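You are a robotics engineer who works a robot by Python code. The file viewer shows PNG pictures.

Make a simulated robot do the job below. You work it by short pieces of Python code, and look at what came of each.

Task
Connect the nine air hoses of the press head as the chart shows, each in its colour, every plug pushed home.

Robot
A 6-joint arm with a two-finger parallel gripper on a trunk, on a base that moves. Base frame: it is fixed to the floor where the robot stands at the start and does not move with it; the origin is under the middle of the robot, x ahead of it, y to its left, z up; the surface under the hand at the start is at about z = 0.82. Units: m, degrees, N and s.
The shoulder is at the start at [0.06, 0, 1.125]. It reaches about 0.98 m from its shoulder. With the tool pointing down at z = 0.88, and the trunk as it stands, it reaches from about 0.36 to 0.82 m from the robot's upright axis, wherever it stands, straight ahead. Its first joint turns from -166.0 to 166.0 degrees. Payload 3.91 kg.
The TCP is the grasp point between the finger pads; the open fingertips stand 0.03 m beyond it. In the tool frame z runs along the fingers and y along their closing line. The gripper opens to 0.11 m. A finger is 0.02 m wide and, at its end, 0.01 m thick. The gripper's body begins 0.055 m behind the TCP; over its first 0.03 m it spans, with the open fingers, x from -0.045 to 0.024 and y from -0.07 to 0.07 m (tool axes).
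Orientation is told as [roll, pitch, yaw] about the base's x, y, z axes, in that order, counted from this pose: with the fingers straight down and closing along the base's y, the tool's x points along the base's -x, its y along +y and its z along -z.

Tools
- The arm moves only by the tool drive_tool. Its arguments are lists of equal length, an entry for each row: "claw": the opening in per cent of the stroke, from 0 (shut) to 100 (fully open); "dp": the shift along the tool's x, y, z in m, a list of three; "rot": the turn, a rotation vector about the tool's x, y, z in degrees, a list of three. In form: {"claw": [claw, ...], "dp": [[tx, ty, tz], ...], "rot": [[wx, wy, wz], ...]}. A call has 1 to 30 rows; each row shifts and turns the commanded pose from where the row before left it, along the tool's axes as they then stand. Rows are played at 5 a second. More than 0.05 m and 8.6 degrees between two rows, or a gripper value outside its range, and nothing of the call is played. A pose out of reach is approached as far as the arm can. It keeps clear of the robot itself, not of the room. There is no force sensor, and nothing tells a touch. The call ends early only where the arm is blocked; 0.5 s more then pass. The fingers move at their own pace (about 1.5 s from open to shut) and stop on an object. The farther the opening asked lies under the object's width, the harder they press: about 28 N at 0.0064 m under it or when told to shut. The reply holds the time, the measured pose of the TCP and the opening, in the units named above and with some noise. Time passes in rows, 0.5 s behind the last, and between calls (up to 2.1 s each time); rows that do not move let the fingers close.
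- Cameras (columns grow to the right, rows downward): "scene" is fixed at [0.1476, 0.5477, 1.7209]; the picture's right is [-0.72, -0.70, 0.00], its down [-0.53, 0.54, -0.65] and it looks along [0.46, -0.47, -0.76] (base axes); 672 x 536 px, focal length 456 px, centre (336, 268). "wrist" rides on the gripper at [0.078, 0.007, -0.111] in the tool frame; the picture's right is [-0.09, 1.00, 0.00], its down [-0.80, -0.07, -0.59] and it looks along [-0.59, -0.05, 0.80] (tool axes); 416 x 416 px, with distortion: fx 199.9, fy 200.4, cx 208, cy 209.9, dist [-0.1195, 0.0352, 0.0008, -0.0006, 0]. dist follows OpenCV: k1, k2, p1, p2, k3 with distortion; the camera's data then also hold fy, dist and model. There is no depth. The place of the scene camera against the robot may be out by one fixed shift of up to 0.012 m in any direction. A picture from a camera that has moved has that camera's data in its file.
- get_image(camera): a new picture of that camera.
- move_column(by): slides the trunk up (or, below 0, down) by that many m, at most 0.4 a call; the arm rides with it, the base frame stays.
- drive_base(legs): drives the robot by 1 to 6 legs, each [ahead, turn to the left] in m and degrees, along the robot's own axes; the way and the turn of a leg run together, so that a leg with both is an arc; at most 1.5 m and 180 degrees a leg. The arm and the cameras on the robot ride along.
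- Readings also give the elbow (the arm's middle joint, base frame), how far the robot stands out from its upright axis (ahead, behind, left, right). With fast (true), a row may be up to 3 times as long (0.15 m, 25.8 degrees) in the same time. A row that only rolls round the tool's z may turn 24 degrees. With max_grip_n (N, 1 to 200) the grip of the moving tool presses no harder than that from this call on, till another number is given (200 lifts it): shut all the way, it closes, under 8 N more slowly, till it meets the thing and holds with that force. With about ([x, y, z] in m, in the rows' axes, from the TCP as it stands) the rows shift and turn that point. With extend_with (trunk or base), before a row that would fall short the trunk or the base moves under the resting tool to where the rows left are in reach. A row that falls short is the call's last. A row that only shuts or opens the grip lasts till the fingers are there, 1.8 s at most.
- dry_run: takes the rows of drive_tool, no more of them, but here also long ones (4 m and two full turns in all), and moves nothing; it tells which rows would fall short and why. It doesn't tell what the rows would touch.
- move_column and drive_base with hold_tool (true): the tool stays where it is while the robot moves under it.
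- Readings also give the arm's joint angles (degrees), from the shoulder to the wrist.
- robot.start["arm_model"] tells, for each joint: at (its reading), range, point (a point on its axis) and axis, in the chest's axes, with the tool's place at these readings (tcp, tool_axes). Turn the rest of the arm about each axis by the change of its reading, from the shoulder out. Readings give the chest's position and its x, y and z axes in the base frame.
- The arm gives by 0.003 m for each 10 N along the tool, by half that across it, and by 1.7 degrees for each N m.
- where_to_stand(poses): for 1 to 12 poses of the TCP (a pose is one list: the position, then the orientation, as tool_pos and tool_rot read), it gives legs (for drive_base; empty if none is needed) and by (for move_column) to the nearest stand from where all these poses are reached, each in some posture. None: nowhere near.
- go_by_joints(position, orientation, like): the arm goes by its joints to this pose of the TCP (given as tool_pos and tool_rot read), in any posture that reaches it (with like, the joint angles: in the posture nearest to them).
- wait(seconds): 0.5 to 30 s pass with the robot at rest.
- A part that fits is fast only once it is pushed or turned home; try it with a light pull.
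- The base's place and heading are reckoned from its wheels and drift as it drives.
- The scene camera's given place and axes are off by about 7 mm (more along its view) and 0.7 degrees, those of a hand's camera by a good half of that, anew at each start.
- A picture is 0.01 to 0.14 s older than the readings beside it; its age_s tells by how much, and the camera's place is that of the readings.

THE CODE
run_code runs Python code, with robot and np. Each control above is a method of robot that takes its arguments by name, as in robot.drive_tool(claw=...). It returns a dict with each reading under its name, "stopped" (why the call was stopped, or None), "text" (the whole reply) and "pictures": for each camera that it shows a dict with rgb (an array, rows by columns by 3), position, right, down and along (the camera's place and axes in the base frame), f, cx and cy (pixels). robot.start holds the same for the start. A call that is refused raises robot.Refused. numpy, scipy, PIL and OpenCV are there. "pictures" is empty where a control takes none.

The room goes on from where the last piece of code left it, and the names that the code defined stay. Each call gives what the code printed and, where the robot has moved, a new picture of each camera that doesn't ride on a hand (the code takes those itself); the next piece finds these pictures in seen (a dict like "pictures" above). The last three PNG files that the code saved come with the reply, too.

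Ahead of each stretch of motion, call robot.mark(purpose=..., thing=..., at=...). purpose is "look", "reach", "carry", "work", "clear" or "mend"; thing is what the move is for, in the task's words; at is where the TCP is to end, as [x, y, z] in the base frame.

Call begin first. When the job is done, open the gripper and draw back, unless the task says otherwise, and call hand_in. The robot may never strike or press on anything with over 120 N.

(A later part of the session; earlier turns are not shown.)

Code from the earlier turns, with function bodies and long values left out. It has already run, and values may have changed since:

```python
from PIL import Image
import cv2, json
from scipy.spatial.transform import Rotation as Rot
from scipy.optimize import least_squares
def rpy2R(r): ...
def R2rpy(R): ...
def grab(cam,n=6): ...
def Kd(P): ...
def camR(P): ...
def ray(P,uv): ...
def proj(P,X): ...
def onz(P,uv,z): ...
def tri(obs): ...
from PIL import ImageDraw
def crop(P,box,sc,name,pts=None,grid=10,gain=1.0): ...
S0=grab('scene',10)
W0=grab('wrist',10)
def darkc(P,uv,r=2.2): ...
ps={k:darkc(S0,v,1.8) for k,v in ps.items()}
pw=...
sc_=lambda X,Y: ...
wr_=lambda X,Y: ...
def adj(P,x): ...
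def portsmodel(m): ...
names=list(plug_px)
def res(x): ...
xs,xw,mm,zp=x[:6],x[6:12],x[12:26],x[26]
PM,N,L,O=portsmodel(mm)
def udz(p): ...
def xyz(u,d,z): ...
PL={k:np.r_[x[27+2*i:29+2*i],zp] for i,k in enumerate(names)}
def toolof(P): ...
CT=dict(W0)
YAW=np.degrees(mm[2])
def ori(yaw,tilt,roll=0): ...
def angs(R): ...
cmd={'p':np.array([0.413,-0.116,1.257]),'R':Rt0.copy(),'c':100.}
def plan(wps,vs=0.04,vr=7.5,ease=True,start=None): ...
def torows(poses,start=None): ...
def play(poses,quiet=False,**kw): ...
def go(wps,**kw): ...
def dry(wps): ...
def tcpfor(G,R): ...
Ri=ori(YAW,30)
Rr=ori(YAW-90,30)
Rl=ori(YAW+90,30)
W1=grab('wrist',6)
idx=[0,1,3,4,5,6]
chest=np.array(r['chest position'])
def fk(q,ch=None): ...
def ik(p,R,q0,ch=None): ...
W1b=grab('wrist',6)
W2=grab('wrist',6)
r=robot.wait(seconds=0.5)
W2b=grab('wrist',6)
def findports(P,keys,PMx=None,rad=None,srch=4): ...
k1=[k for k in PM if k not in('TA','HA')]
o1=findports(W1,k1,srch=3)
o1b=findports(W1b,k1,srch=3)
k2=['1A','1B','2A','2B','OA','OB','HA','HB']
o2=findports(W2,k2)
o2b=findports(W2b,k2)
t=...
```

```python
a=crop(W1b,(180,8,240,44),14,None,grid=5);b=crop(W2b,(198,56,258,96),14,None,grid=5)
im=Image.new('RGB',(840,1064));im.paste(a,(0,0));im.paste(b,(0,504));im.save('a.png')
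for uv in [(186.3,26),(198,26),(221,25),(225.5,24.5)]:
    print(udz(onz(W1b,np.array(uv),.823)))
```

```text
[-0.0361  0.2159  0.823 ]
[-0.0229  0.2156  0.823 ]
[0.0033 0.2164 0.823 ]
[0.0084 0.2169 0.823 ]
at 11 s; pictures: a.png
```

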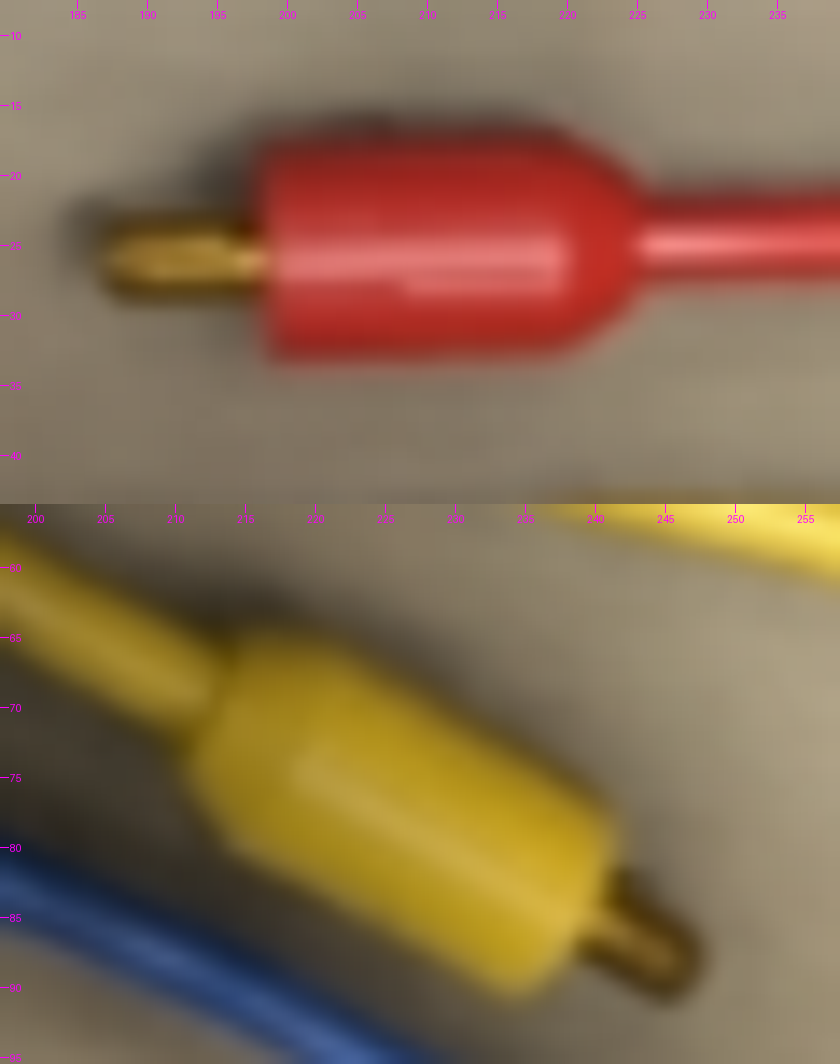

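```python
from scipy.ndimage import map_coordinates
from scipy.spatial import ConvexHull
SH=dict(R=.008,Lc=.024,Lk=.006,rk=.0045,Lp=.014,rp=.003)
def opp(P,col):
    key='opp'+col
    if key not in P:
        a=P['rgb']; R_,G_,B_=a[...,0],a[...,1],a[...,2]
        P[key]={'b':B_-.75*R_-.25*G_,'y':.45*R_+.45*G_-1.1*B_,'r':R_-.85*G_-.25*B_}[col]
    return P[key]
def basis(a):
    a=a/np.linalg.norm(a); e1=np.cross(a,[0,0,1.]) if abs(a[2])<.95 else np.cross(a,[1.,0,0]); e1/=np.linalg.norm(e1); return a,e1,np.cross(e1,a)
TH=np.linspace(0,2*np.pi,48,endpoint=False)
def plugpts(F,a,sh=SH):
    """F: centre of the barrel's front face, a: axis toward the pin"""
    a,e1,e2=basis(a); c=np.outer(np.cos(TH),e1)+np.outer(np.sin(TH),e2)
    return np.vstack([F+c*sh['R'],F-a*sh['Lc']+c*sh['R'],F-a*(sh['Lc']+sh['Lk'])+c*sh['rk']])
def pinpts(F,a,sh=SH):
    a,e1,e2=basis(a); c=np.outer(np.cos(TH),e1)+np.outer(np.sin(TH),e2)
    return np.vstack([F+c*sh['rp'],F+a*(sh['Lp']-.0015)+c*sh['rp'],F+a*sh['Lp']+c*(sh['rp']-.0012)])
def hull(P,X):
    u=proj(P,X); return u[ConvexHull(u).vertices]
def edges(P,col,F,a,rng=2.5,mask=None,step=1.0,minc=18):
    H=hull(P,plugpts(F,a)); H2=np.roll(H,-1,0); ln=np.linalg.norm(H2-H,axis=1); cs=np.r_[0,np.cumsum(ln)]
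    s=np.arange(0,cs[-1],step); j=np.searchsorted(cs,s,'right')-1; t=(H2-H)[j]/ln[j,None]; p=H[j]+t*(s-cs[j])[:,None]; n=np.c_[t[:,1],-t[:,0]]
    if ((p-H.mean(0))*n).sum()<0: n=-n
    g=opp(P,col); tt=np.arange(-rng-2,rng+2.01,.25); Q=p[:,None]+n[:,None]*tt[None,:,None]
    v=map_coordinates(g,[Q[...,1],Q[...,0]],order=1,mode='nearest'); out=[]
    for i in range(len(p)):
        if not(3<p[i,0]<g.shape[1]-4 and 3<p[i,1]<g.shape[0]-4): continue
        if mask is not None and not mask(p[i]): continue
        d=v[i,:-4]-v[i,4:]; k=6+np.argmax(d[6:-6]); k+=2
        vi,vo=v[i,max(k-7,0)],v[i,min(k+7,len(tt)-1)]
        if vi-vo<minc or vo>0.5*vi+5: continue
        h=(vi+vo)/2; seg=v[i,k-6:k+7]; m=np.nonzero((seg[:-1]>=h)&(seg[1:]<h))[0]
        if len(m)==0: continue
        m=m[np.argmin(abs(m-6))]; e=tt[k-6+m]+.25*(seg[m]-h)/(seg[m]-seg[m+1]); out.append(np.r_[p[i]+n[i]*e,n[i]])
    return np.array(out).reshape(-1,4)
def edgeres(P,E,F,a,sh=SH):
    u=proj(P,plugpts(F,a,sh)); return (E[:,2:]@u.T).max(1)-(E[:,:2]*E[:,2:]).sum(1)
def dirv(yaw,el=0): return np.array([np.cos(yaw)*np.cos(el),np.sin(yaw)*np.cos(el),np.sin(el)])
def fitflat(P,col,F,yaw,z,its=(4,2.5,1.5,1.5),mask=None):
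    x=np.array([F[0],F[1],yaw]); x0=x.copy()
    for rg in its:
        E=edges(P,col,np.r_[x[:2],z],dirv(x[2]),rg,mask)
        if len(E)<8: return None
        x=least_squares(lambda x:np.r_[edgeres(P,E,np.r_[x[:2],z],dirv(x[2])),(x[2]-x0[2])/.5,(x[:2]-x0[:2])/.05],x,x_scale=[.001,.001,.05],loss='soft_l1',f_scale=.4).x
    return np.r_[x[:2],z],x[2],E,np.std(edgeres(P,E,np.r_[x[:2],z],dirv(x[2])))
def drawplug(im,P,box,sc,F,a,c=(0,255,0),E=None):
    d=ImageDraw.Draw(im)
    for X in (plugpts(F,a),pinpts(F,a)):
        H=(hull(P,X)+.5-box[:2])*sc; d.line([tuple(h) for h in np.vstack([H,H[:1]])],fill=c)
    if E is not None:
        for e in (E[:,:2]+.5-box[:2])*sc: d.point(tuple(e),fill=(255,0,255))
    return im
Sa=adj(S0,xs)
views={'S':(S0,names),'W0':(W0,names),'W1':(W1b,['rR','y3R','b2R','y1R','b1R','y2L','b2L','y1L','b1L']),'W2':(W2b,['y2L','b2L','y1L','b1L','y3L','rL'])}
EO={};FF={}
for vn,(P,ks) in views.items():
    Pa=adj(P,xs if vn=='S' else xw)
    for k in ks:
        yw=mm[2]+(np.pi/2 if k[-1]=='L' else -np.pi/2); F=PL[k]+dirv(yw)*.014
        if vn in('W1','W2'): F,yw=FF['S',k]
        f=fitflat(Pa,k[0],F,yw,zp,its=(2,1.5,1.5) if vn in('S','W0') else (4,2.5,1.5,1.5))
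        if f is None: print('none',vn,k); continue
        EO[vn,k]=f[2];FF[vn,k]=f[:2]
        if vn in('W1','W2') or k[-1]=='L' and vn=='S': print(vn,k,udz(f[0]),round(np.degrees(f[1])-YAW,1),len(f[2]),round(f[3],2))
box=np.array([190,40,400,190]); im=crop(W2b,tuple(box),6,None)
for k in views['W2'][1]: drawplug(im,adj(W2b,xw),box,6,FF['W2',k][0],dirv(FF['W2',k][1]),E=EO['W2',k])
im.save('a.png')
```

```text
S b1L [0.3558 0.0422 0.8232] 90.0 40 0.27
S y1L [0.278  0.0757 0.8232] 90.0 38 0.37
S b2L [0.2879 0.1341 0.8232] 90.0 41 0.51
S y2L [0.2158 0.1547 0.8232] 97.1 39 0.72
S y3L [0.3661 0.183  0.8232] 90.0 43 0.2
S rL [0.3563 0.2231 0.8232] 90.0 43 0.33
S b3L [0.2573 0.2506 0.8232] 90.0 41 0.36
S b4L [0.3453 0.307  0.8232] 90.0 46 0.3
S y4L [0.2568 0.3365 0.8232] 90.0 41 0.27
W1 rR [-0.023   0.2147  0.8232] -90.0 78 0.5
W1 y3R [-0.1938  0.1825  0.8232] -90.1 72 0.64
W1 b2R [-0.2733  0.1241  0.8232] -90.1 60 0.76
W1 y1R [-0.282   0.0706  0.8232] -90.0 50 0.5
W1 b1R [-0.2043  0.0377  0.8232] -89.9 45 0.35
W1 y2L [0.2203 0.1521 0.8232] 107.2 63 1.11
W1 b2L [0.2898 0.1296 0.8232] 90.1 59 0.59
W1 y1L [0.2805 0.0703 0.8232] 89.9 47 0.48
W1 b1L [0.3595 0.0362 0.8232] 90.0 45 0.62
W2 y2L [0.2198 0.1523 0.8232] 96.9 81 0.96
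W2 b2L [0.2901 0.1309 0.8232] 89.7 65 0.56
W2 y1L [0.2814 0.0712 0.8232] 89.6 56 0.52
W2 b1L [0.3613 0.036  0.8232] 89.5 46 0.57
W2 y3L [0.3706 0.1799 0.8232] 89.7 60 0.81
W2 rL [0.3592 0.2208 0.8232] 89.7 72 0.8
at 11 s; pictures: a.png
```

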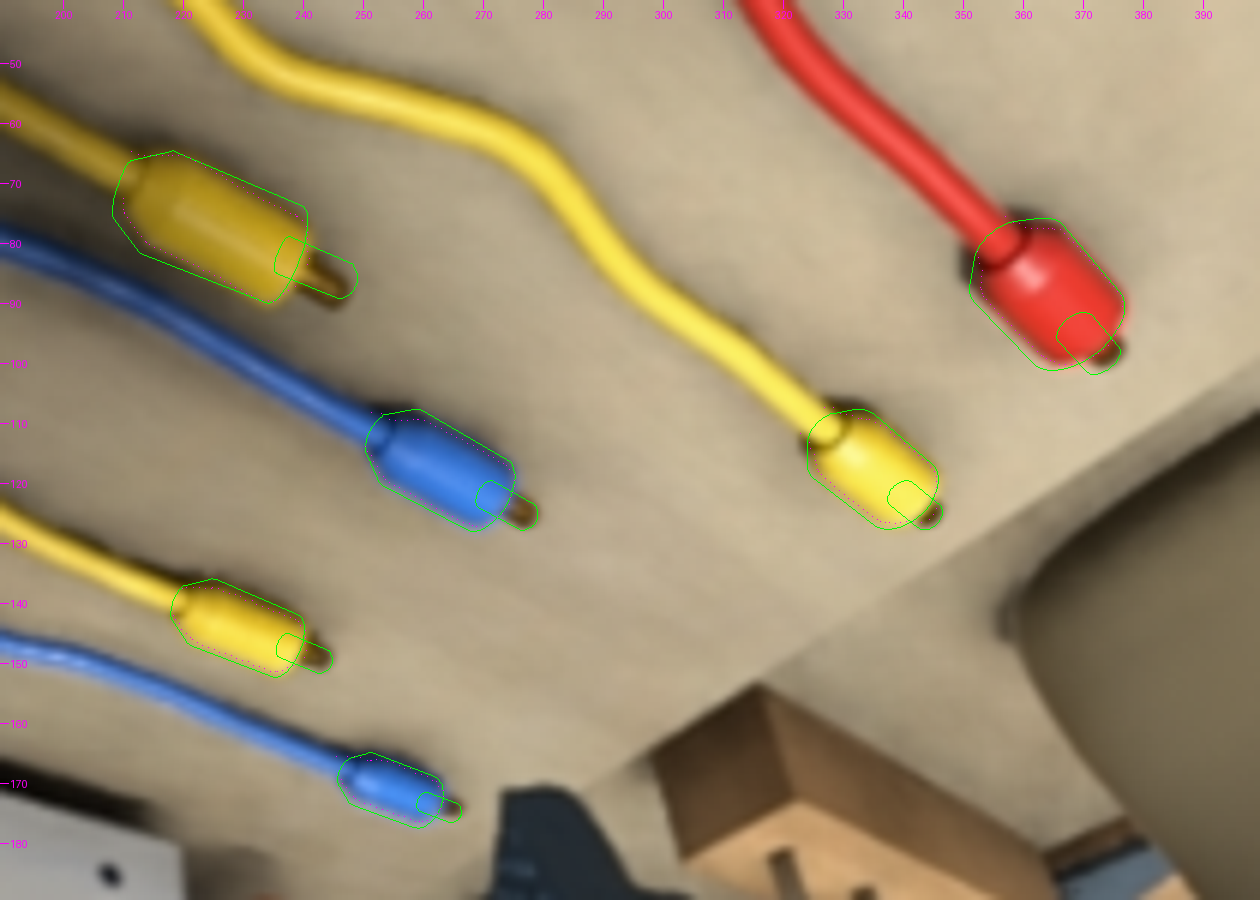

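```python
def projf(P,X):
    R=P.get('_R'); 
    if R is None: R=camR(P)
    Y=(X-P['position'])@R; x=Y[...,0]/Y[...,2]; y=Y[...,1]/Y[...,2]
    if 'dist' in P:
        k1,k2,p1,p2,_=P['dist']; r2=x*x+y*y; f=1+k1*r2+k2*r2*r2
        x,y=x*f+2*p1*x*y+p2*(r2+2*x*x),y*f+p1*(r2+2*y*y)+2*p2*x*y
    return np.stack([P['f']*x+P['cx'],P.get('fy',P['f'])*y+P['cy']],-1)
def proj(P,X): return projf(P,np.asarray(X,float))
def adj(P,x):
    Q={k:v for k,v in P.items() if k!='_R'}; Rc=camR(P); R=Rc@Rot.from_rotvec(x[3:6]).as_matrix(); Q['position']=P['position']+Rc@x[:3]
    Q['right'],Q['down'],Q['along']=R.T; Q['_R']=R; return Q
def sdist(u,pts):
    eq=ConvexHull(u).equations; return (pts@eq[:,:2].T+eq[:,2]).max(1)
def edgeres(P,E,F,a,sh=SH): return -sdist(proj(P,plugpts(F,a,sh)),E[:,:2])
SH.update(R=.0075,Lc=.0235,Lk=.0055,rk=.004)
def hosemask(P,F,a):
    c=proj(P,np.array([F-a*.029,F-a*.05])); r=0.003*P['f']/np.linalg.norm(F-P['position'])+1.5; t=c[1]-c[0]; ln=np.linalg.norm(t); t/=ln
    def m(p):
        s=np.clip((p-c[0])@t,0,ln); return np.linalg.norm(p-c[0]-s*t)>r
    return m
def fitflat(P,col,F,yaw,z,its=(4,2.5,1.5,1.5),mask=None):
    x=np.array([F[0],F[1],yaw]); x0=x.copy()
    for rg in its:
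        hm=hosemask(P,np.r_[x[:2],z],dirv(x[2]))
        E=edges(P,col,np.r_[x[:2],z],dirv(x[2]),rg,(lambda p:hm(p) and (mask is None or mask(p))))
        if len(E)<8: return None
        x=least_squares(lambda x:np.r_[edgeres(P,E,np.r_[x[:2],z],dirv(x[2])),(x[2]-x0[2])/.5,(x[:2]-x0[:2])/.05],x,x_scale=[.001,.001,.05],loss='soft_l1',f_scale=.4).x
    return np.r_[x[:2],z],x[2],E,np.std(edgeres(P,E,np.r_[x[:2],z],dirv(x[2])))
for vn,(P,ks) in views.items():
    Pa=adj(P,xs if vn=='S' else xw)
    for k in ks:
        f=fitflat(Pa,k[0],FF[vn,k][0],mm[2]+(np.pi/2 if k[-1]=='L' else -np.pi/2),zp,its=(2,1.5,1.5)); EO[vn,k]=f[2];FF[vn,k]=f[:2]
PO={'S':ps,'W0':{k:np.array(v) for k,v in pw.items()},'W1':o1b,'W2':o2b}
ft_px=np.array([(275.6,171),(273.2,191),(136.2,181.8),(142.5,201.5)]); 
def ftX(w,hw=.0095): return np.array([[hw,w/2,.03],[-hw,w/2,.03],[hw,-w/2,.03],[-hw,-w/2,.03]])
vk=list(views)
def unpack(x):
    cams={'S':adj(S0,x[:6])}
    for i,vn in enumerate(vk[1:]): cams[vn]=adj(adj(views[vn][0],x[33+6*i:39+6*i]),x[6:12])
    sh=dict(SH,R=x[27],Lc=x[28],Lk=x[29],rk=x[30]); return cams,sh,x[51:].reshape(-1,3)
def res(x):
    cams,sh,pl=unpack(x); PMx=portsmodel(x[12:26])[0]
    r=[x[:3]/.008,x[3:6]/.01,x[6:9]/.003,x[9:12]/.005,(x[27:31]-[.0075,.0235,.0055,.004])/.001,[(x[31]-.0095)/.001,x[32]/.5]]
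    for i in range(3): r+= [x[33+6*i:36+6*i]/.001,x[36+6*i:39+6*i]/.0015]
    r.append(((proj(adj(CT,x[6:12]),ftX(.1101,x[31]))-ft_px)/.7).ravel())
    for vn in vk:
        ob=PO[vn]; r.append(((proj(cams[vn],np.array([PMx[k] for k in ob]))-np.array(list(ob.values())))/{'S':.25,'W0':.35}.get(vn,.15)).ravel())
        for k in views[vn][1]:
            p=pl[names.index(k)]; e=edgeres(cams[vn],EO[vn,k],np.r_[p[:2],x[26]],dirv(p[2]),sh)-(x[32] if vn!='S' else 0); r.append(np.tanh(e/1.0)/1.2)
    return np.concatenate(r)
x0=np.r_[xs,xw,mm,zp,.0075,.0235,.0055,.004,.0095,0,np.zeros(18),np.array([np.r_[FF['S',k][0][:2],FF['S',k][1]] for k in names]).ravel()]
import time;t0=time.time()
o=least_squares(res,x0,x_scale='jac',max_nfev=15); x=o.x; sd=np.sqrt(np.diag(np.linalg.inv(o.jac.T@o.jac))); print(time.time()-t0,o.cost,len(o.fun))
for a,b in((0,6),(6,12),(12,27),(27,33),(33,51)): print(x[a:b]*1e3,'\n  sd',sd[a:b]*1e3)
cams,sh,pl=unpack(x); PMx=portsmodel(x[12:26])[0]
for vn in vk: print(vn,np.std(proj(cams[vn],np.array([PMx[k] for k in PO[vn]]))-np.array(list(PO[vn].values())),0))
print(proj(adj(CT,x[6:12]),ftX(.1101,x[31]))-ft_px)
print(np.degrees(pl[:,2])-np.degrees(x[14]))
```

```text
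34.790743350982666 53.281992098363304 1904
[ 6.8924 -2.5043 -4.7667 -4.7126  9.2805 -5.6413] 
  sd [2.7385 2.9822 2.7353 2.489  2.5587 2.2979]
[ 2.6945 -2.1011 -0.3328 -0.068  -5.0432 -1.9016] 
  sd [0.4539 0.4375 0.7677 1.9614 2.1426 1.5947]
[ 771.0377   75.0692  114.837   853.8253  904.1048  849.8319  934.2181  998.3406   44.1337  180.5053  270.8386 -180.5179 -270.7135  -75.174   825.229 ] 
  sd [1.4344 0.9277 2.5769 1.2904 1.1621 1.3025 1.1036 1.0087 0.1492 0.5903 0.8869 0.6467 0.9287 0.3649 1.3511]
[ 6.8201 23.0561  5.9737  4.2711  9.3119 63.987 ] 
  sd [ 0.0989  0.461   0.7221  0.4156  0.307  71.1849]
[ 0.273   1.0051  0.0615 -1.3181  0.3047  0.1917  0.3748 -0.5144 -0.3487  0.3401 -0.1917 -0.4837 -0.2559 -0.4544 -0.2822  0.8874 -0.5218 -0.1984] 
  sd [0.8847 0.8357 0.9093 1.2751 1.2402 1.1367 0.7106 0.7067 0.6544 1.274  1.194  0.9865 0.7954 0.735  0.8247 1.2837 1.2691 1.1216]
S [0.0669 0.0562]
W0 [0.1051 0.2182]
W1 [0.0413 0.0336]
W2 [0.0504 0.0317]
[[-0.2173 -0.0402]
 [-0.0975  0.5499]
 [ 0.1504 -0.0523]
 [ 0.1363 -0.5757]]
[ 90.105  -90.4371  90.0498 -90.6151  90.7891 -89.1713  90.168  -89.6846  90.1352 -90.2542  90.959  -88.9505  90.1449 -89.4613  93.1216 -87.62    90.1974
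 -89.6706]
at 11 s; pictures: none, as the robot has not moved
```

```python
xs,xw,mm,zp=x[:6].copy(),x[6:12].copy(),x[12:26].copy(),x[26]
PM,N,L,O=portsmodel(mm); YAW=np.degrees(mm[2]); SH.update(R=.0069,Lc=.023,Lk=.006,rk=.0042)
PF={k:(np.r_[pl[i,:2],zp],pl[i,2]) for i,k in enumerate(names)}
for k in PF: print(k,udz(PF[k][0]))
for a,b in(((172,342),(240.1,215.1)),((176.4,338),(233.5,213.5))):
    X,e=tri([(cams['S'],np.array(a)),(cams['W2'],np.array(b))]); print('pad',udz(X),e)
CTa=adj(CT,xw); MpA=CTa['position']; MRA=camR(CTa); print(MpA,MRA.T)
Sa=adj(S0,xs)
Rl=ori(YAW+90,30);Ri=ori(YAW,30);Rr=ori(YAW-90,30)
CORN=np.array([.01,0,.03])   # low rear corner of the fingertips, tool frame
def grasp_tcp(F,yaw,back=.022,h=.001,tilt=30):
    R=ori(np.degrees(yaw),tilt); c=F-dirv(yaw)*back; c[2]=F[2]-.007+h; return c-R@CORN,R
# true tool pose from the bundle for the present picture
Rt=camR(cams['W2'])@MRA.T; pt=cams['W2']['position']-Rt@MpA; print(pt,angs(Rt),cmd['p'],angs(cmd['R']))
cmd.update(p=pt,R=Rt)
F,yw=PF['b1L']; g,R=grasp_tcp(F-N*.040,yw); print(udz(g))
r=go([(g+[0,0,.045]-dirv(yw)*.012,R,97)])
W3=grab('wrist',6); W3['read']=r; t=toolof(W3); print(t[0],angs(t[1]),cmd['p'])
W3a=adj(W3,xw); box=np.array([40,40,380,270]); im=crop(W3,tuple(box),4,None,grid=20,pts=proj(W3a,np.array([PM['OB']])))
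for k in ('b1L','y1L','b2L','y3L'): drawplug(im,W3a,box,4,PF[k][0],dirv(PF[k][1]))
im.save('a.png')
```

```text
b1L [0.3534 0.0427 0.8252]
b1R [-0.2021  0.0429  0.8252]
y1L [0.2761 0.076  0.8252]
y1R [-0.2791  0.0761  0.8252]
b2L [0.2851 0.1343 0.8252]
b2R [-0.27    0.1288  0.8252]
y2L [0.2166 0.154  0.8252]
y2R [-0.3381  0.1533  0.8252]
y3L [0.3638 0.1827 0.8252]
y3R [-0.1916  0.1862  0.8252]
rL [0.3531 0.2231 0.8252]
rR [-0.0225  0.217   0.8252]
b3L [0.2544 0.2501 0.8252]
b3R [-0.2996  0.2465  0.8252]
b4L [0.3425 0.3068 0.8252]
b4R [-0.2114  0.2764  0.8252]
y4L [0.2552 0.3355 0.8252]
y4R [-0.3005  0.3308  0.8252]
pad [ 0.3396 -0.0067  0.8878] [array([-0.1, -0.5]), array([ 0.4, -0.4])]
pad [ 0.3269 -0.0086  0.8861] [array([-0.1, -0.6]), array([ 0.6, -0.5])]
[ 0.0796  0.0098 -0.11  ] [[-0.0885  0.9961  0.006 ]
 [-0.8009 -0.0676 -0.595 ]
 [-0.5922 -0.0574  0.8037]]
[0.6138 0.2425 0.9628] [41.2096 30.1881 -0.1525] [0.6127 0.2464 0.965 ] [41.5385 30.      0.    ]
[0.3251 0.0827 0.8502]
t 13.1 pos [0.6542, 0.3803, 0.8952] err mm [ 1.1  3.7 -0. ] rot err [ 0.36 -0.2   0.26] grip 0.1069 J [-24.7, 44.4, 0.0, 65.6, 31.8, 64.1, -84.8] chest [0.0011, 0.0008, 0.906]
[0.6532 0.3805 0.8949] [96.912  29.732   0.4556] [0.6531 0.3766 0.8952]
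at 13 s; pictures: scene, a.png
```

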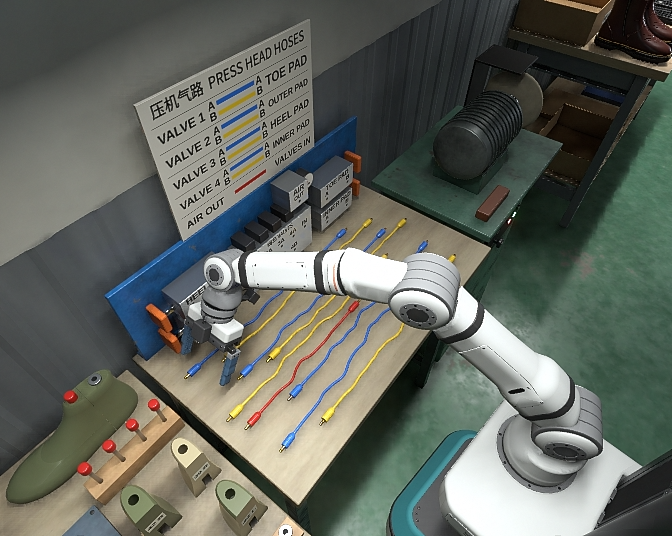

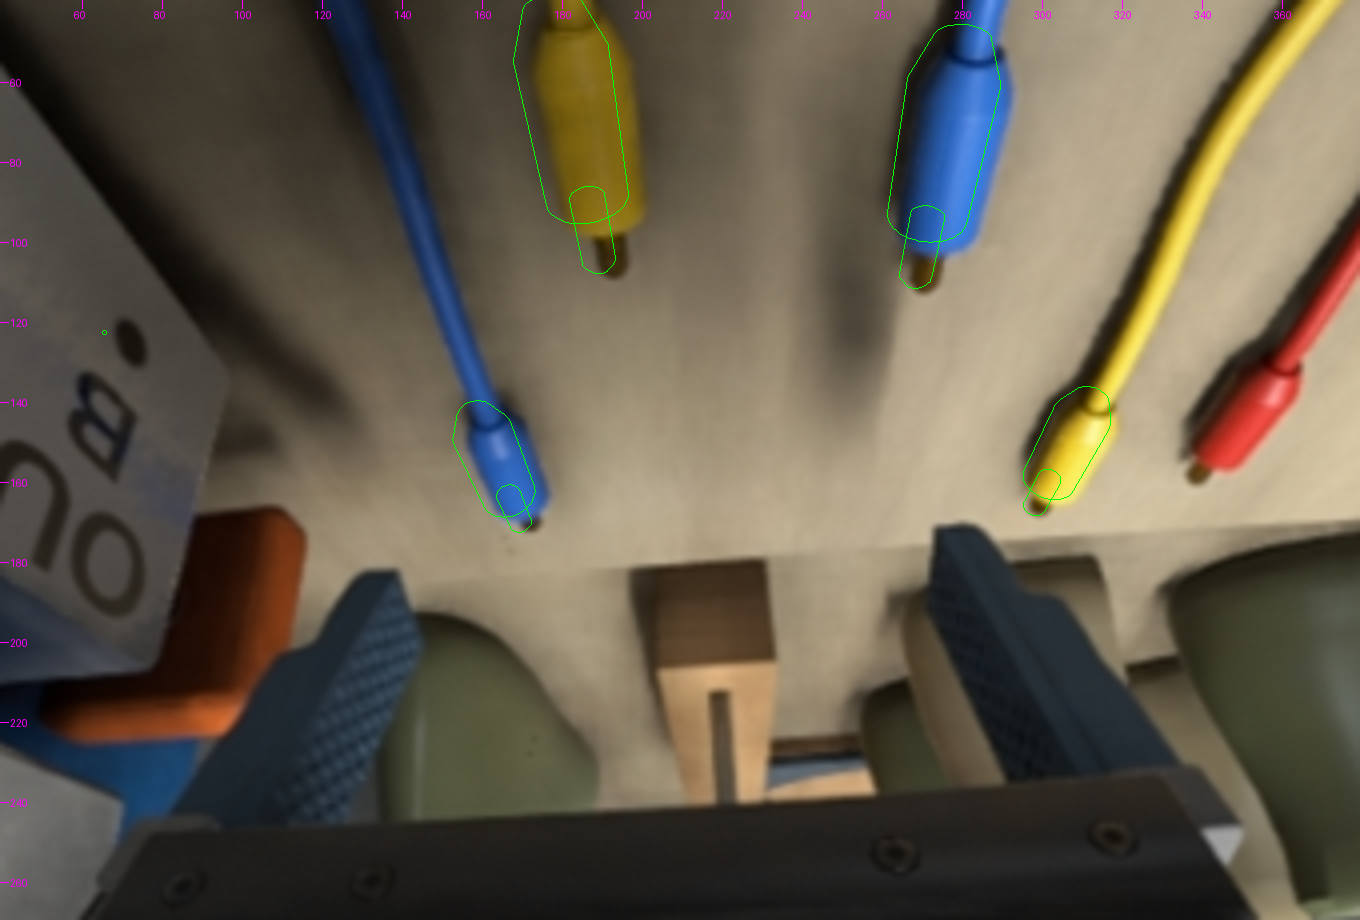

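```python
VW={}  # name -> dict(P, ports, plugs)
for vn in vk:
    VW[vn]=dict(P={k:v for k,v in views[vn][0].items()},ports=PO[vn],plugs={},sig={'S':.1,'W0':.25}.get(vn,.1))
    for k in views[vn][1]:
        f=fitflat(cams[vn],k[0],PF[k][0],PF[k][1],zp,its=(1.5,1.5)); VW[vn]['plugs'][k]=proj(cams[vn],f[0]-dirv(f[1])*.012)
def addview(vn,P,portkeys,plugkeys,srch=4,init=None):
    Pa=adj(P,xw); V=dict(P=P,ports=findports(Pa,portkeys,srch=srch),plugs={},sig=.15)
    for k in plugkeys:
        f=fitflat(Pa,k[0],PF[k][0],PF[k][1],zp,its=(6,4,2.5,1.5,1.5)); V['plugs'][k]=proj(Pa,f[0]-dirv(f[1])*.012); print(k,udz(f[0]),round(np.degrees(f[1])-YAW,1),len(f[2]),round(f[3],2))
    VW[vn]=V
addview('W3',W3,[],['b1L','y1L','b2L','y3L','rL'])
VW['W3']['ports']={'OB':darkc(W3,(72,125),7)}; VW['W3']['sig']=.4
def BA(sp=.0013,sr=.0015,pr=True):
    global xs,xw,mm,zp,PM,N,L,O,YAW,CTa,MpA,MRA,Sa,BAc,BApl
    vs=[v for v in VW if v!='S']; n=len(vs)
    def un(x):
        c={'S':adj(S0,x[:6])}
        for i,v in enumerate(vs): c[v]=adj(adj(VW[v]['P'],x[64+6*i:70+6*i]),x[6:12])
        return c,np.c_[x[28:64].reshape(-1,2),np.full(18,x[26])]
    def res(x):
        c,pl=un(x); PMx=portsmodel(x[12:26])[0]
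        r=[x[:3]/.008,x[3:6]/.01,x[6:9]/.003,x[9:12]/.005,[(x[27]-.0095)/.001],(x[64:].reshape(-1,6)/np.r_[[sp]*3,[sr]*3]).ravel()]
        r.append(((proj(adj(CT,x[6:12]),ftX(.1101,x[27]))-ft_px)/.6).ravel())
        for v,V in VW.items():
            if V['ports']: r.append(((proj(c[v],np.array([PMx[k] for k in V['ports']]))-np.array(list(V['ports'].values())))/V['sig']).ravel())
            if V['plugs']: r.append(((proj(c[v],pl[[names.index(k) for k in V['plugs']]])-np.array(list(V['plugs'].values())))/.3).ravel())
        return np.concatenate(r)
    x0=np.r_[xs,xw,mm,zp,.0095,np.array([(PF[k][0]-dirv(PF[k][1])*.012)[:2] for k in names]).ravel(),np.zeros(6*n)]
    o=least_squares(res,x0,x_scale='jac',max_nfev=12); x=o.x; sd=np.sqrt(np.diag(np.linalg.inv(o.jac.T@o.jac)))
    xs,xw,mm,zp=x[:6].copy(),x[6:12].copy(),x[12:26].copy(),x[26]; PM,N,L,O=portsmodel(mm); YAW=np.degrees(mm[2])
    CTa=adj(CT,xw); MpA=CTa['position']; MRA=camR(CTa); Sa=adj(S0,xs); BAc,BApl=un(x)
    for i,k in enumerate(names): PF[k]=(BApl[i]+dirv(PF[k][1])*.012,PF[k][1])
    if pr:
        print('cost',o.cost,len(o.fun)-len(x))
        for a,b in((6,12),(12,28)): print((x[a:b]*1e3).round(1),'\n  sd',(sd[a:b]*1e3).round(1))
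        for i,v in enumerate(vs):
            Rt=camR(BAc[v])@MRA.T; print(v,(camR(VW[v]['P'])@x[64+6*i:67+6*i]*1e3).round(1),np.degrees(x[67+6*i:70+6*i]).round(2),BAc[v]['position']-Rt@MpA,angs(Rt).round(2),VW[v]['P'].get('read',{}).get('tool_pos'))
BA()
```

```text
b1L [0.3559 0.0455 0.8252] 90.1 66 0.15
y1L [0.2787 0.0786 0.8252] 90.0 129 0.32
b2L [0.2883 0.1369 0.8252] 89.5 122 0.4
y3L [0.3681 0.1864 0.8252] 90.2 66 0.49
rL [0.3581 0.2286 0.8252] 95.0 74 0.65
cost 42.138276154776285 177
[ 2.6 -1.7 -0.6  2.3 -4.3 -3.1] 
  sd [0.4 0.3 0.6 1.4 2.  1.4]
[ 769.6   75.8  116.3  854.   904.3  850.   934.3  998.4   44.1  180.3  270.5 -180.3 -270.3  -75.   825.6    9.3] 
  sd [1.2 0.9 2.3 1.1 1.  1.1 1.  0.9 0.1 0.5 0.8 0.5 0.8 0.3 1.1 0.3]
W0 [1.3 0.6 0.9] [-0.05  0.01  0.01] [ 0.4147 -0.1145  1.2567] [-0.06  0.06  0.01] None
W1 [-0.9  0.9 -0.2] [0.01 0.   0.01] [0.5777 0.0314 1.0397] [11.33 29.85 -0.04] [0.5779, 0.0306, 1.0397]
W2 [-1.3  0.1 -0.3] [ 0.03 -0.    0.05] [0.6127 0.243  0.9629] [41.21 30.21 -0.08] [0.6133, 0.2438, 0.9639]
W3 [ 1.  -1.5 -0.6] [ 0.03 -0.02 -0.12] [0.6543 0.379  0.8943] [96.94 29.69  0.34] [0.6542, 0.3803, 0.8952]
at 13 s; pictures: none, as the robot has not moved
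```

```python
def truetool(Pc):
    Rt=camR(Pc)@MRA.T; return Pc['position']-Rt@MpA,Rt
pt,Rt=truetool(BAc['W3']); cmd.update(p=pt,R=Rt)
F,yw=PF['b1L']; print(udz(F)); g,R=grasp_tcp(F-N*(.080-udz(F)[1]),mm[2]+np.pi/2,h=.001); print(g,udz(g))
r=go([(g+[0,0,.012],R,95),(g,R,95)],vs=.02)
r=play([(g,R,27)])
W4=grab('wrist',6); W4['read']=r; t=toolof(W4); print(t[0],angs(t[1]),cmd['p'])
W4a=adj(W4,xw); box=np.array([100,80,340,250]); im=crop(W4,tuple(box),5,None,grid=20)
for k in ('y1L','b2L','y3L'): drawplug(im,W4a,box,5,PF[k][0],dirv(PF[k][1]))
im.save('a.png')
```

```text
[0.3525 0.0429 0.8256]
[0.6525 0.3884 0.8506] [0.3241 0.08   0.8506]
t 14.4 pos [0.6495, 0.3902, 0.8525] err mm [-3.   1.8  1.9] rot err [ 0.24  0.4  -0.35] grip 0.1044 J [-25.5, 46.5, 0.0, 68.9, 33.9, 58.7, -88.0] chest [0.001, 0.0009, 0.906]
t 15.7 pos [0.6497, 0.3897, 0.8524] err mm [-2.8  1.3  1.8] rot err [ 0.24  0.4  -0.35] grip 0.0295 J [-25.4, 46.5, 0.0, 68.9, 33.9, 58.7, -88.0] chest [0.001, 0.0009, 0.906]
[0.6496 0.3889 0.8512] [96.9069 30.2501 -0.1804] [0.6525 0.3884 0.8506]
at 16 s; pictures: scene, a.png
```

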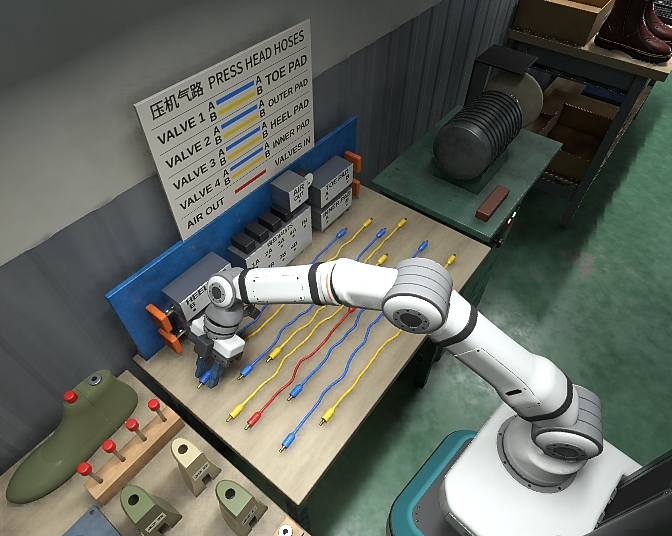

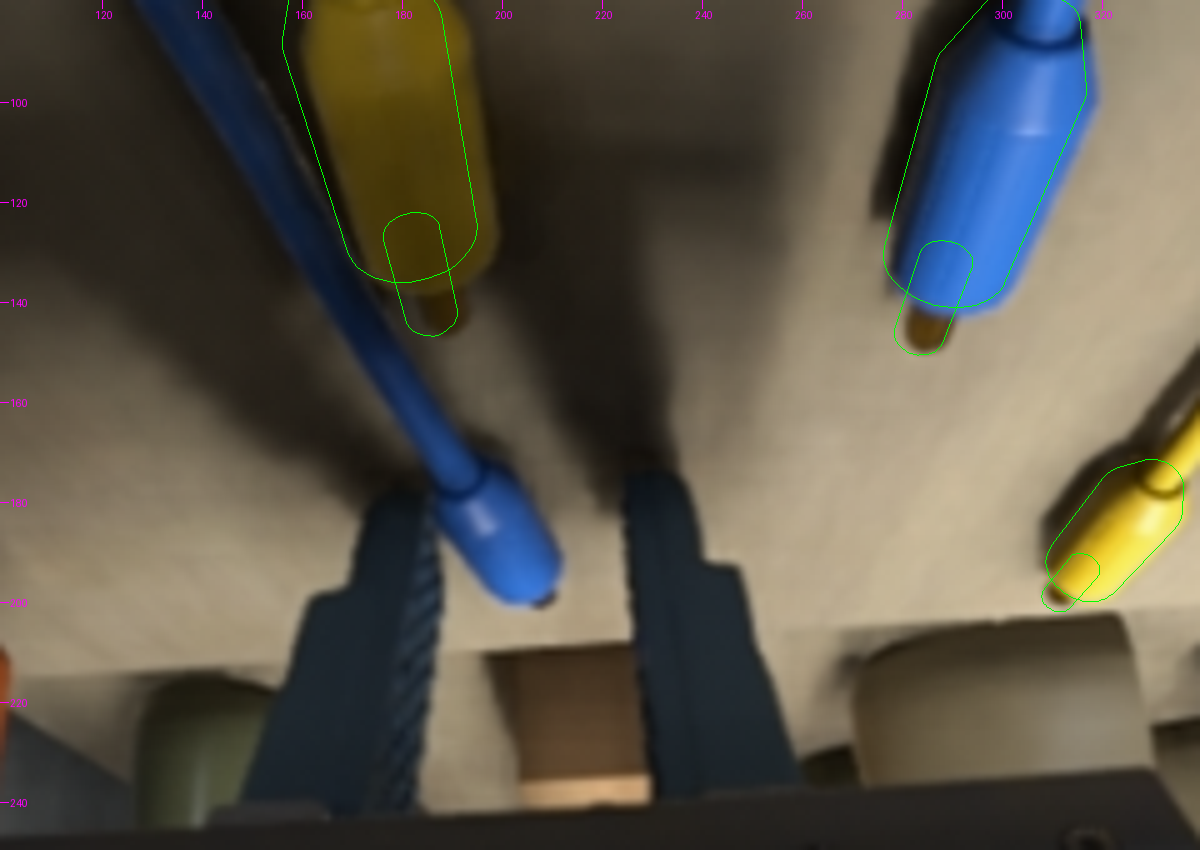

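```python
def fit3(P,col,F,a,its=(4,2.5,1.5,1.5),mask=None,prior=None,minc=14):
    x=np.r_[F,np.arctan2(a[1],a[0]),np.arcsin(a[2]/np.linalg.norm(a))]; x0=x.copy()
    for rg in its:
        hm=hosemask(P,x[:3],dirv(*x[3:]))
        E=edges(P,col,x[:3],dirv(*x[3:]),rg,(lambda p:hm(p) and (mask is None or mask(p))),minc=minc)
        o=least_squares(lambda x:np.r_[edgeres(P,E,x[:3],dirv(*x[3:])),(x[3:]-x0[3:])/.5,(x[:3]-x0[:3])/.05,prior(x) if prior else []],x,x_scale=[.001,.001,.001,.05,.05],loss='soft_l1',f_scale=.4); x=o.x
    return x[:3],dirv(*x[3:]),E,np.std(edgeres(P,E,x[:3],dirv(*x[3:])))
pt,Rt=truetool(W4a)
for k in ('y1L','b2L','y3L','rL'):
    f=fitflat(W4a,k[0],PF[k][0],PF[k][1],zp,its=(6,4,2.5,1.5,1.5)); f3=fit3(W4a,k[0],f[0],dirv(f[1]),its=(1.5,1.5)); print(k,udz(PF[k][0]),udz(f[0]),np.degrees(f[1])-YAW,f[3],'|',udz(f3[0]),f3[1],f3[3])
c=onz(W4a,np.array([199.,187]),zp); yw=np.radians(YAW+107)
f=fitflat(W4a,'b',c+dirv(yw)*.012,yw,zp,its=(4,2.5,1.5,1.5)); print(udz(f[0]),np.degrees(f[1])-YAW,f[3],'corner',udz(pt+Rt@CORN))
box=np.array([160,150,250,230]); im=crop(W4,tuple(box),12,None,grid=10,gain=1.6,pts=proj(CTa,ftX(.0295,.0095))); drawplug(im,W4a,box,12,f[0],dirv(f[1]),E=f[2]); im.save('a.png')
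```

```text
y1L [0.2755 0.0759 0.8256] [0.2768 0.0776 0.8256] 89.75680086699136 0.4429755922196944 | [0.2772 0.0775 0.8255] [-0.1174  0.9925  0.0334] 0.40364863107794113
b2L [0.2848 0.134  0.8256] [0.2874 0.1361 0.8256] 90.43860371027743 0.5765969440794074 | [0.2944 0.1386 0.82  ] [0.0165 0.9842 0.1761] 0.5427448852814979
y3L [0.3636 0.1826 0.8256] [0.3688 0.1863 0.8256] 91.26850413017388 0.7899797810078119 | [0.4148 0.2093 0.8043] [0.3028 0.9113 0.2788] 0.6507947032262476
rL [0.3531 0.2229 0.8256] [0.3598 0.2306 0.8256] 99.151069311456 1.2128556813515114 | [0.4068 0.2677 0.8006] [0.2635 0.9461 0.1881] 0.9423119585634941
[0.3514 0.0805 0.8256] 101.5331146872849 0.2919326117604685 corner [0.3314 0.0828 0.8203]
at 16 s; pictures: a.png
```

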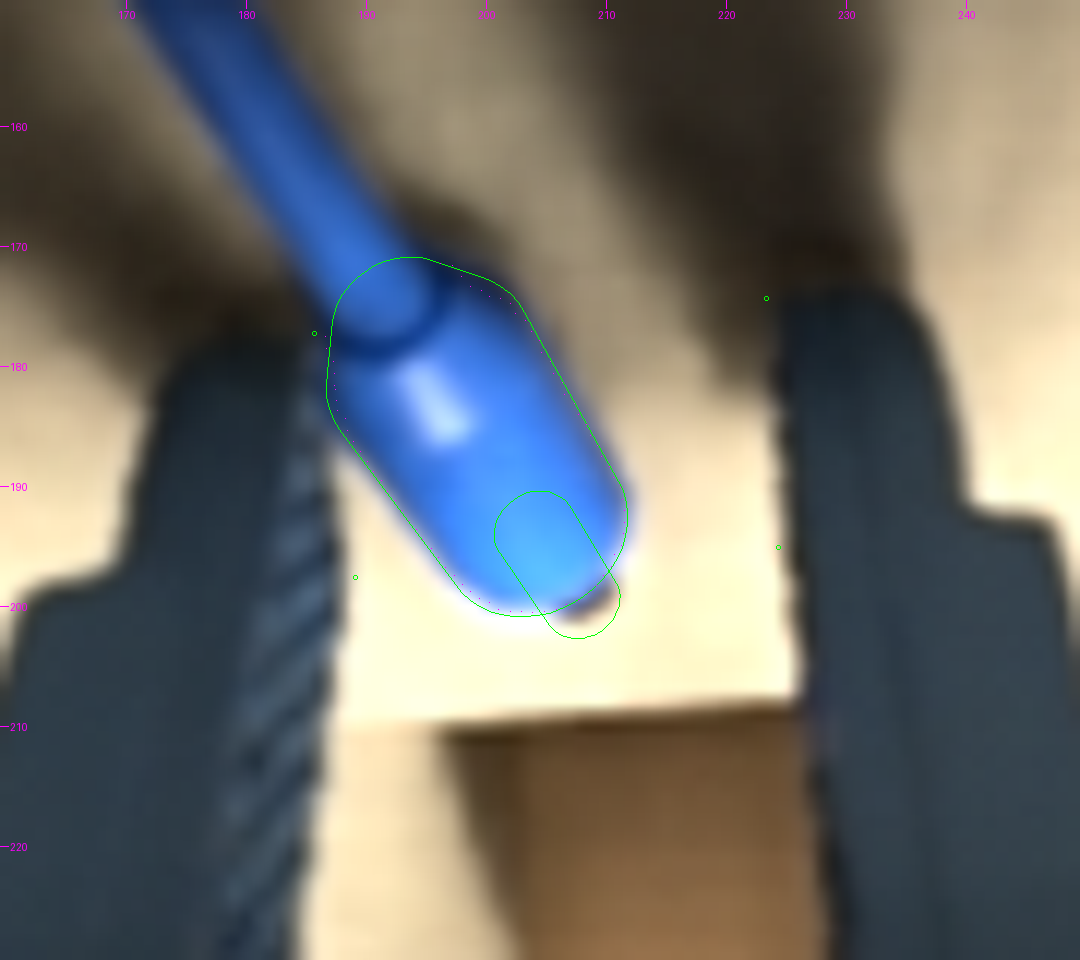

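```python
FT=[(.1101,ft_px),(.0295,np.array([(224.6,173.8),(np.nan,np.nan),(184.4,177.4),(188.0,197.5)]))]
def BA(sp=.0013,sr=.002,pr=True):
    global xs,xw,mm,zp,PM,N,L,O,YAW,CTa,MpA,MRA,Sa,BAc,BApl,ftp
    vs=[v for v in VW if v!='S']; n=len(vs)
    def un(x):
        c={'S':adj(S0,x[:6])}
        for i,v in enumerate(vs): c[v]=adj(adj(VW[v]['P'],x[65+6*i:71+6*i]),x[6:12])
        return c,np.c_[x[29:65].reshape(-1,2),np.full(18,x[26])]
    def res(x):
        c,pl=un(x); PMx=portsmodel(x[12:26])[0]
        r=[x[:3]/.008,x[3:6]/.01,x[6:9]/.003,x[9:12]/.005,[(x[27]-.0095)/.001,x[28]/.002],(x[65:].reshape(-1,6)/np.r_[[sp]*3,[sr]*3]).ravel()]
        for w,px in FT: r.append(np.nan_to_num((proj(adj(CT,x[6:12]),ftX(w+x[28],x[27]))-px)/.6).ravel())
        for v,V in VW.items():
            if V['ports']: r.append(((proj(c[v],np.array([PMx[k] for k in V['ports']]))-np.array(list(V['ports'].values())))/V['sig']).ravel())
            if V['plugs']: r.append(((proj(c[v],pl[[names.index(k) for k in V['plugs']]])-np.array(list(V['plugs'].values())))/.3).ravel())
        return np.concatenate(r)
    x0=np.r_[xs,xw,mm,zp,.0095,0,np.array([(PF[k][0]-dirv(PF[k][1])*.012)[:2] for k in names]).ravel(),np.zeros(6*n)]
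    o=least_squares(res,x0,x_scale='jac',max_nfev=12); x=o.x; sd=np.sqrt(np.diag(np.linalg.inv(o.jac.T@o.jac)))
    xs,xw,mm,zp=x[:6].copy(),x[6:12].copy(),x[12:26].copy(),x[26]; PM,N,L,O=portsmodel(mm); YAW=np.degrees(mm[2]); ftp=x[27:29]
    CTa=adj(CT,xw); MpA=CTa['position']; MRA=camR(CTa); Sa=adj(S0,xs); BAc,BApl=un(x)
    for i,k in enumerate(names): PF[k]=(BApl[i]+dirv(PF[k][1])*.012,PF[k][1])
    if pr:
        print('cost',o.cost,len(o.fun)-len(x))
        for a,b in((6,12),(12,29)): print((x[a:b]*1e3).round(1),'\n  sd',(sd[a:b]*1e3).round(1))
        for i,v in enumerate(vs):
            Rt=camR(BAc[v])@MRA.T; print(v,(camR(VW[v]['P'])@x[65+6*i:68+6*i]*1e3).round(1),np.degrees(x[68+6*i:71+6*i]).round(2),BAc[v]['position']-Rt@MpA,angs(Rt).round(2),VW[v]['P'].get('read',{}).get('tool_pos'))
addview('W4',W4,[],['y1L','b2L','y3L','rL']); BA()
Pc=BAc['W4']; pt,Rt=truetool(Pc)
for k in ('y1L','b2L','y3L','rL'):
    f=fitflat(Pc,k[0],PF[k][0],PF[k][1],zp,its=(2.5,1.5,1.5)); print(k,udz(PF[k][0]),udz(f[0]),np.degrees(f[1])-YAW,f[3],np.mean(edgeres(Pc,f[2],f[0],dirv(f[1]))))
f=fitflat(Pc,'b',c+dirv(yw)*.012,yw,zp,its=(4,2.5,1.5,1.5)); print(udz(f[0]),np.degrees(f[1])-YAW,f[3],'corner',udz(pt+Rt@CORN),'table',zp-.007)
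```

```text
y1L [0.2768 0.0776 0.8256] 89.8 154 0.44
b2L [0.2874 0.1361 0.8256] 90.4 148 0.58
y3L [0.3688 0.1863 0.8256] 91.3 73 0.79
rL [0.3598 0.2306 0.8256] 99.2 84 1.21
cost 52.24309464250499 193
[ 3.  -1.1 -3.1  3.5 -6.1 -3.3] 
  sd [0.4 0.3 0.9 1.5 2.2 1.6]
[ 767.7   74.4  114.3  856.   906.2  851.9  936.2 1000.2   44.   180.1  270.1 -180.1 -270.   -74.8  827.7    9.5    2.2] 
  sd [1.1 1.  2.5 1.  1.  1.  0.9 0.9 0.1 0.5 0.7 0.5 0.7 0.3 1.1 0.2 0.6]
W0 [1.2 0.4 0.5] [-0.06  0.    0.09] [ 0.4146 -0.1147  1.2563] [-0.13  0.07  0.05] None
W1 [-0.3  0.3  0.1] [-0.03 -0.01  0.07] [0.5783 0.0307 1.0401] [11.29 29.89 -0.  ] [0.5779, 0.0306, 1.0397]
W2 [-0.6  0.1  0.1] [ 0.01 -0.01  0.13] [0.6134 0.2431 0.9633] [41.17 30.24 -0.02] [0.6133, 0.2438, 0.9639]
W3 [-0.4 -0.9 -0.2] [-0.01 -0.09 -0.07] [0.6531 0.3796 0.8947] [96.86 29.74  0.36] [0.6542, 0.3803, 0.8952]
W4 [ 0.3  0.2 -0.7] [ 0.12  0.07 -0.31] [0.6497 0.3889 0.8503] [97.1  30.12 -0.42] [0.6497, 0.3897, 0.8524]
y1L [0.2749 0.0761 0.8277] [0.2748 0.076  0.8277] 89.45057393389772 0.5041315009118404 0.24924888468387543
b2L [0.2844 0.1338 0.8277] [0.2847 0.1339 0.8277] 91.60131923507545 0.6187669306557602 1.2656158159852005
y3L [0.3631 0.1822 0.8277] [0.3634 0.1832 0.8277] 93.94450916781167 0.8115012463167904 1.4975621641332881
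rL [0.3528 0.2226 0.8277] [0.3526 0.2249 0.8277] 100.99990024407106 0.9737031042035945 1.6258639696585124
[0.3472 0.0793 0.8277] 101.32171691342587 0.34344396206197103 corner [0.3323 0.0812 0.8194] table 0.8207199964850385
at 16 s; pictures: none, as the robot has not moved
```

```python
def opp(P,col):
    key='nopp'+col
    if key not in P:
        a=P['rgb']; R_,G_,B_=a[...,0],a[...,1],a[...,2]; s=a.max(2)+14
        P[key]=150*{'b':B_-.75*R_-.25*G_,'y':.45*R_+.45*G_-1.1*B_,'r':R_-.85*G_-.25*B_}[col]/s
    return P[key]
Pc=BAc['W4']
box=np.array([260,70,380,215]); im=crop(W4,tuple(box),7,None,grid=10,gain=1.3)
for k in ('b2L','y3L','rL'):
    f=fitflat(Pc,k[0],PF[k][0],PF[k][1],zp,its=(4,2.5,1.5,1.5)); drawplug(im,Pc,box,7,f[0],dirv(f[1]),E=f[2]); print(k,udz(PF[k][0]),udz(f[0]),np.degrees(f[1])-YAW,f[3],np.mean(edgeres(Pc,f[2],f[0],dirv(f[1]))))
im.save('a.png')
g=np.dstack([opp(W4,'r'),opp(W4,'y'),opp(W4,'b')]); crop(np.clip(g*1.5+60,0,255).astype(np.uint8),(140,60,390,220),5,'b.png')
```

```text
b2L [0.2844 0.1338 0.8277] [0.2829 0.1331 0.8277] 92.03933284020101 0.6338674817007531 -0.0411909593302663
y3L [0.3631 0.1822 0.8277] [0.3586 0.1798 0.8277] 91.50824177115187 0.8166712494497935 0.29608931098639213
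rL [0.3528 0.2226 0.8277] [0.3472 0.2185 0.8277] 94.42826123720268 0.34110867527207817 0.3323071817763233
at 16 s; pictures: a.png, b.png
```

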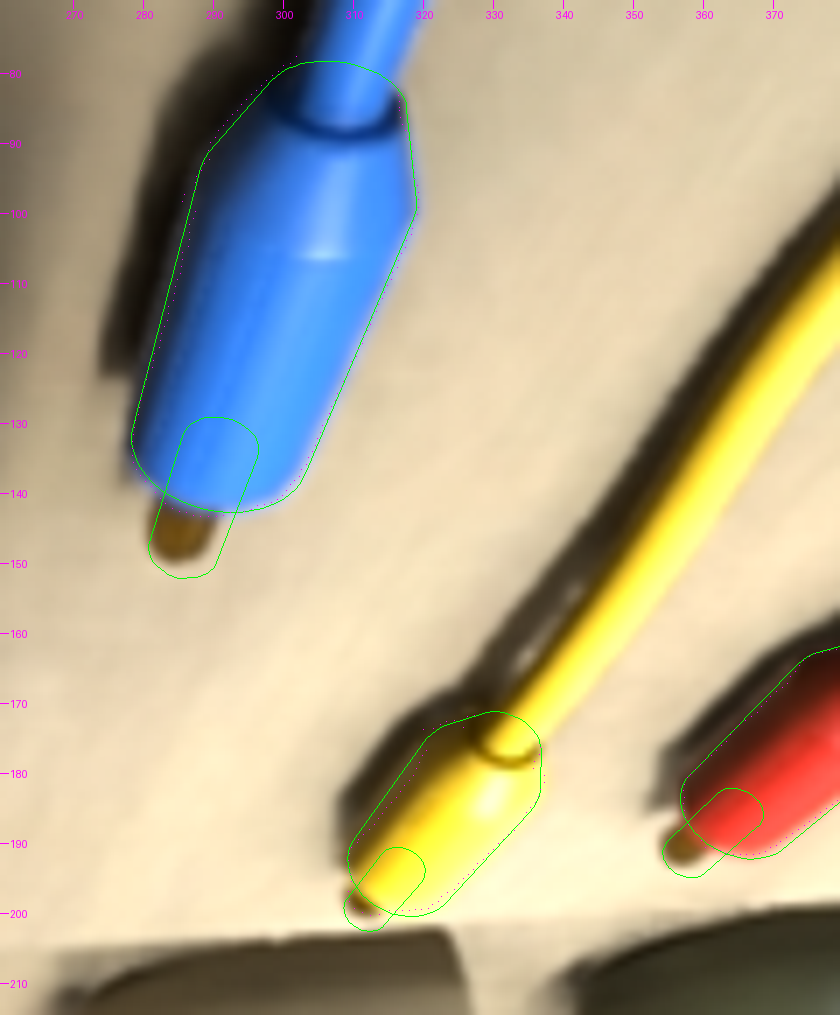

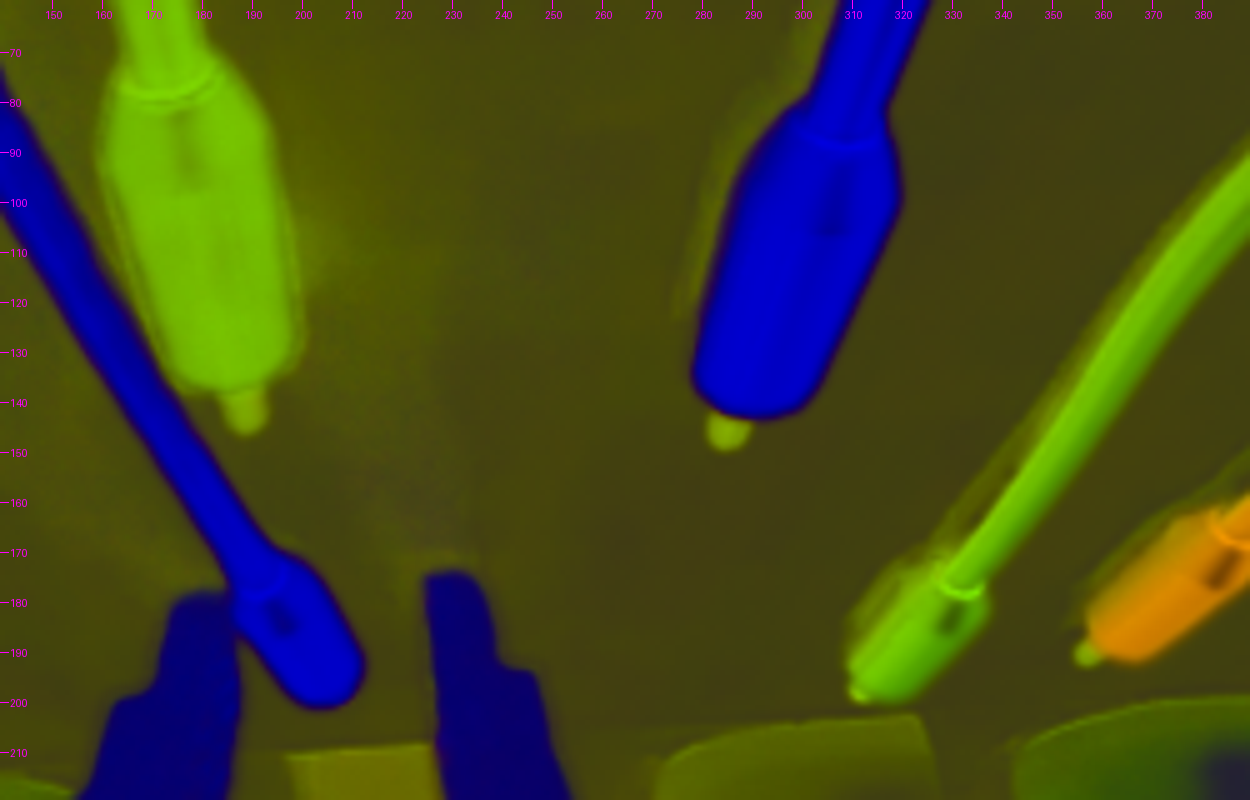

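```python
def refitplugs():
    for vn,V in VW.items():
        Pc=BAc[vn]; V['E']={}
        for k in list(V['plugs']):
            f=fitflat(Pc,k[0],PF[k][0],PF[k][1],zp,its=(2.5,1.5,1.5) if vn in('S','W0') else (4,2.5,1.5,1.5))
            if f is None: print('lost',vn,k); continue
            V['plugs'][k]=proj(Pc,f[0]-dirv(f[1])*.012); V['E'][k]=f[2]
refitplugs(); BA()
def res(x):
    sh=dict(SH,R=x[0],Lc=x[1],Lk=x[2],rk=x[3]); r=[]; 
    for i,k in enumerate(kk):
        p=x[8+3*i:11+3*i]
        for vn in ('W1','W2','W3','W4'):
            if k in VW[vn]['E']:
                r.append(edgeres(BAc[vn],VW[vn]['E'][k],np.r_[p[:2],x[4]],dirv(p[2],x[5]),sh)-x[6+(k[0]=='y')])
    return np.concatenate(r)
kk=['b1L','y1L','b2L','y3L','rL','y2L','rR']
o=least_squares(res,np.r_[.007,.023,.006,.004,zp,0,0,0,np.ravel([np.r_[PF[k][0][:2],PF[k][1]] for k in kk])],x_scale='jac',loss='soft_l1',f_scale=.3,max_nfev=20)
print(o.x[:8]*1e3,np.std(o.fun)); print(np.degrees(o.x[10::3])-YAW)
```

```text
cost 93.46828848301436 193
[ 3.  -1.4 -2.7  2.  -6.6 -1.4] 
  sd [0.4 0.3 0.9 1.5 2.2 1.6]
[ 768.2   73.9  114.6  855.7  905.9  851.7  936.  1000.    44.1  180.3  270.4 -180.2 -270.1  -74.9  826.3    9.5    2.1] 
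  sd [1.1 1.  2.5 1.  1.  1.  0.9 0.9 0.1 0.5 0.7 0.5 0.7 0.3 1.1 0.2 0.6]
W0 [ 0.8  0.4 -0.5] [-0.11 -0.01 -0.04] [ 0.4143 -0.1148  1.2553] [-0.04  0.11 -0.04] None
W1 [-0.5 -0.6  0.3] [ 0.04  0.05 -0.06] [0.5781 0.03   1.0402] [11.4  29.82 -0.09] [0.5779, 0.0306, 1.0397]
W2 [-0.9  0.3  0.5] [ 0.1  -0.11  0.05] [0.6132 0.243  0.9635] [41.11 30.14 -0.13] [0.6133, 0.2438, 0.9639]
W3 [ 0.3 -0.6  0.2] [ 0.03 -0.07  0.  ] [0.6537 0.3798 0.8951] [96.85 29.7   0.43] [0.6542, 0.3803, 0.8952]
W4 [ 0.4  0.7 -0.6] [-0.05  0.06 -0.01] [0.6499 0.3896 0.8507] [96.97 30.3  -0.17] [0.6497, 0.3897, 0.8524]
[   7.0339   24.1689    5.8598    4.0075  826.3546    4.532   -78.3486 -482.072 ] 0.6283016872036071
[ 89.8923  89.0004  91.5411  90.4225  92.0792  89.4315 -88.8295]
at 16 s; pictures: none, as the robot has not moved
```

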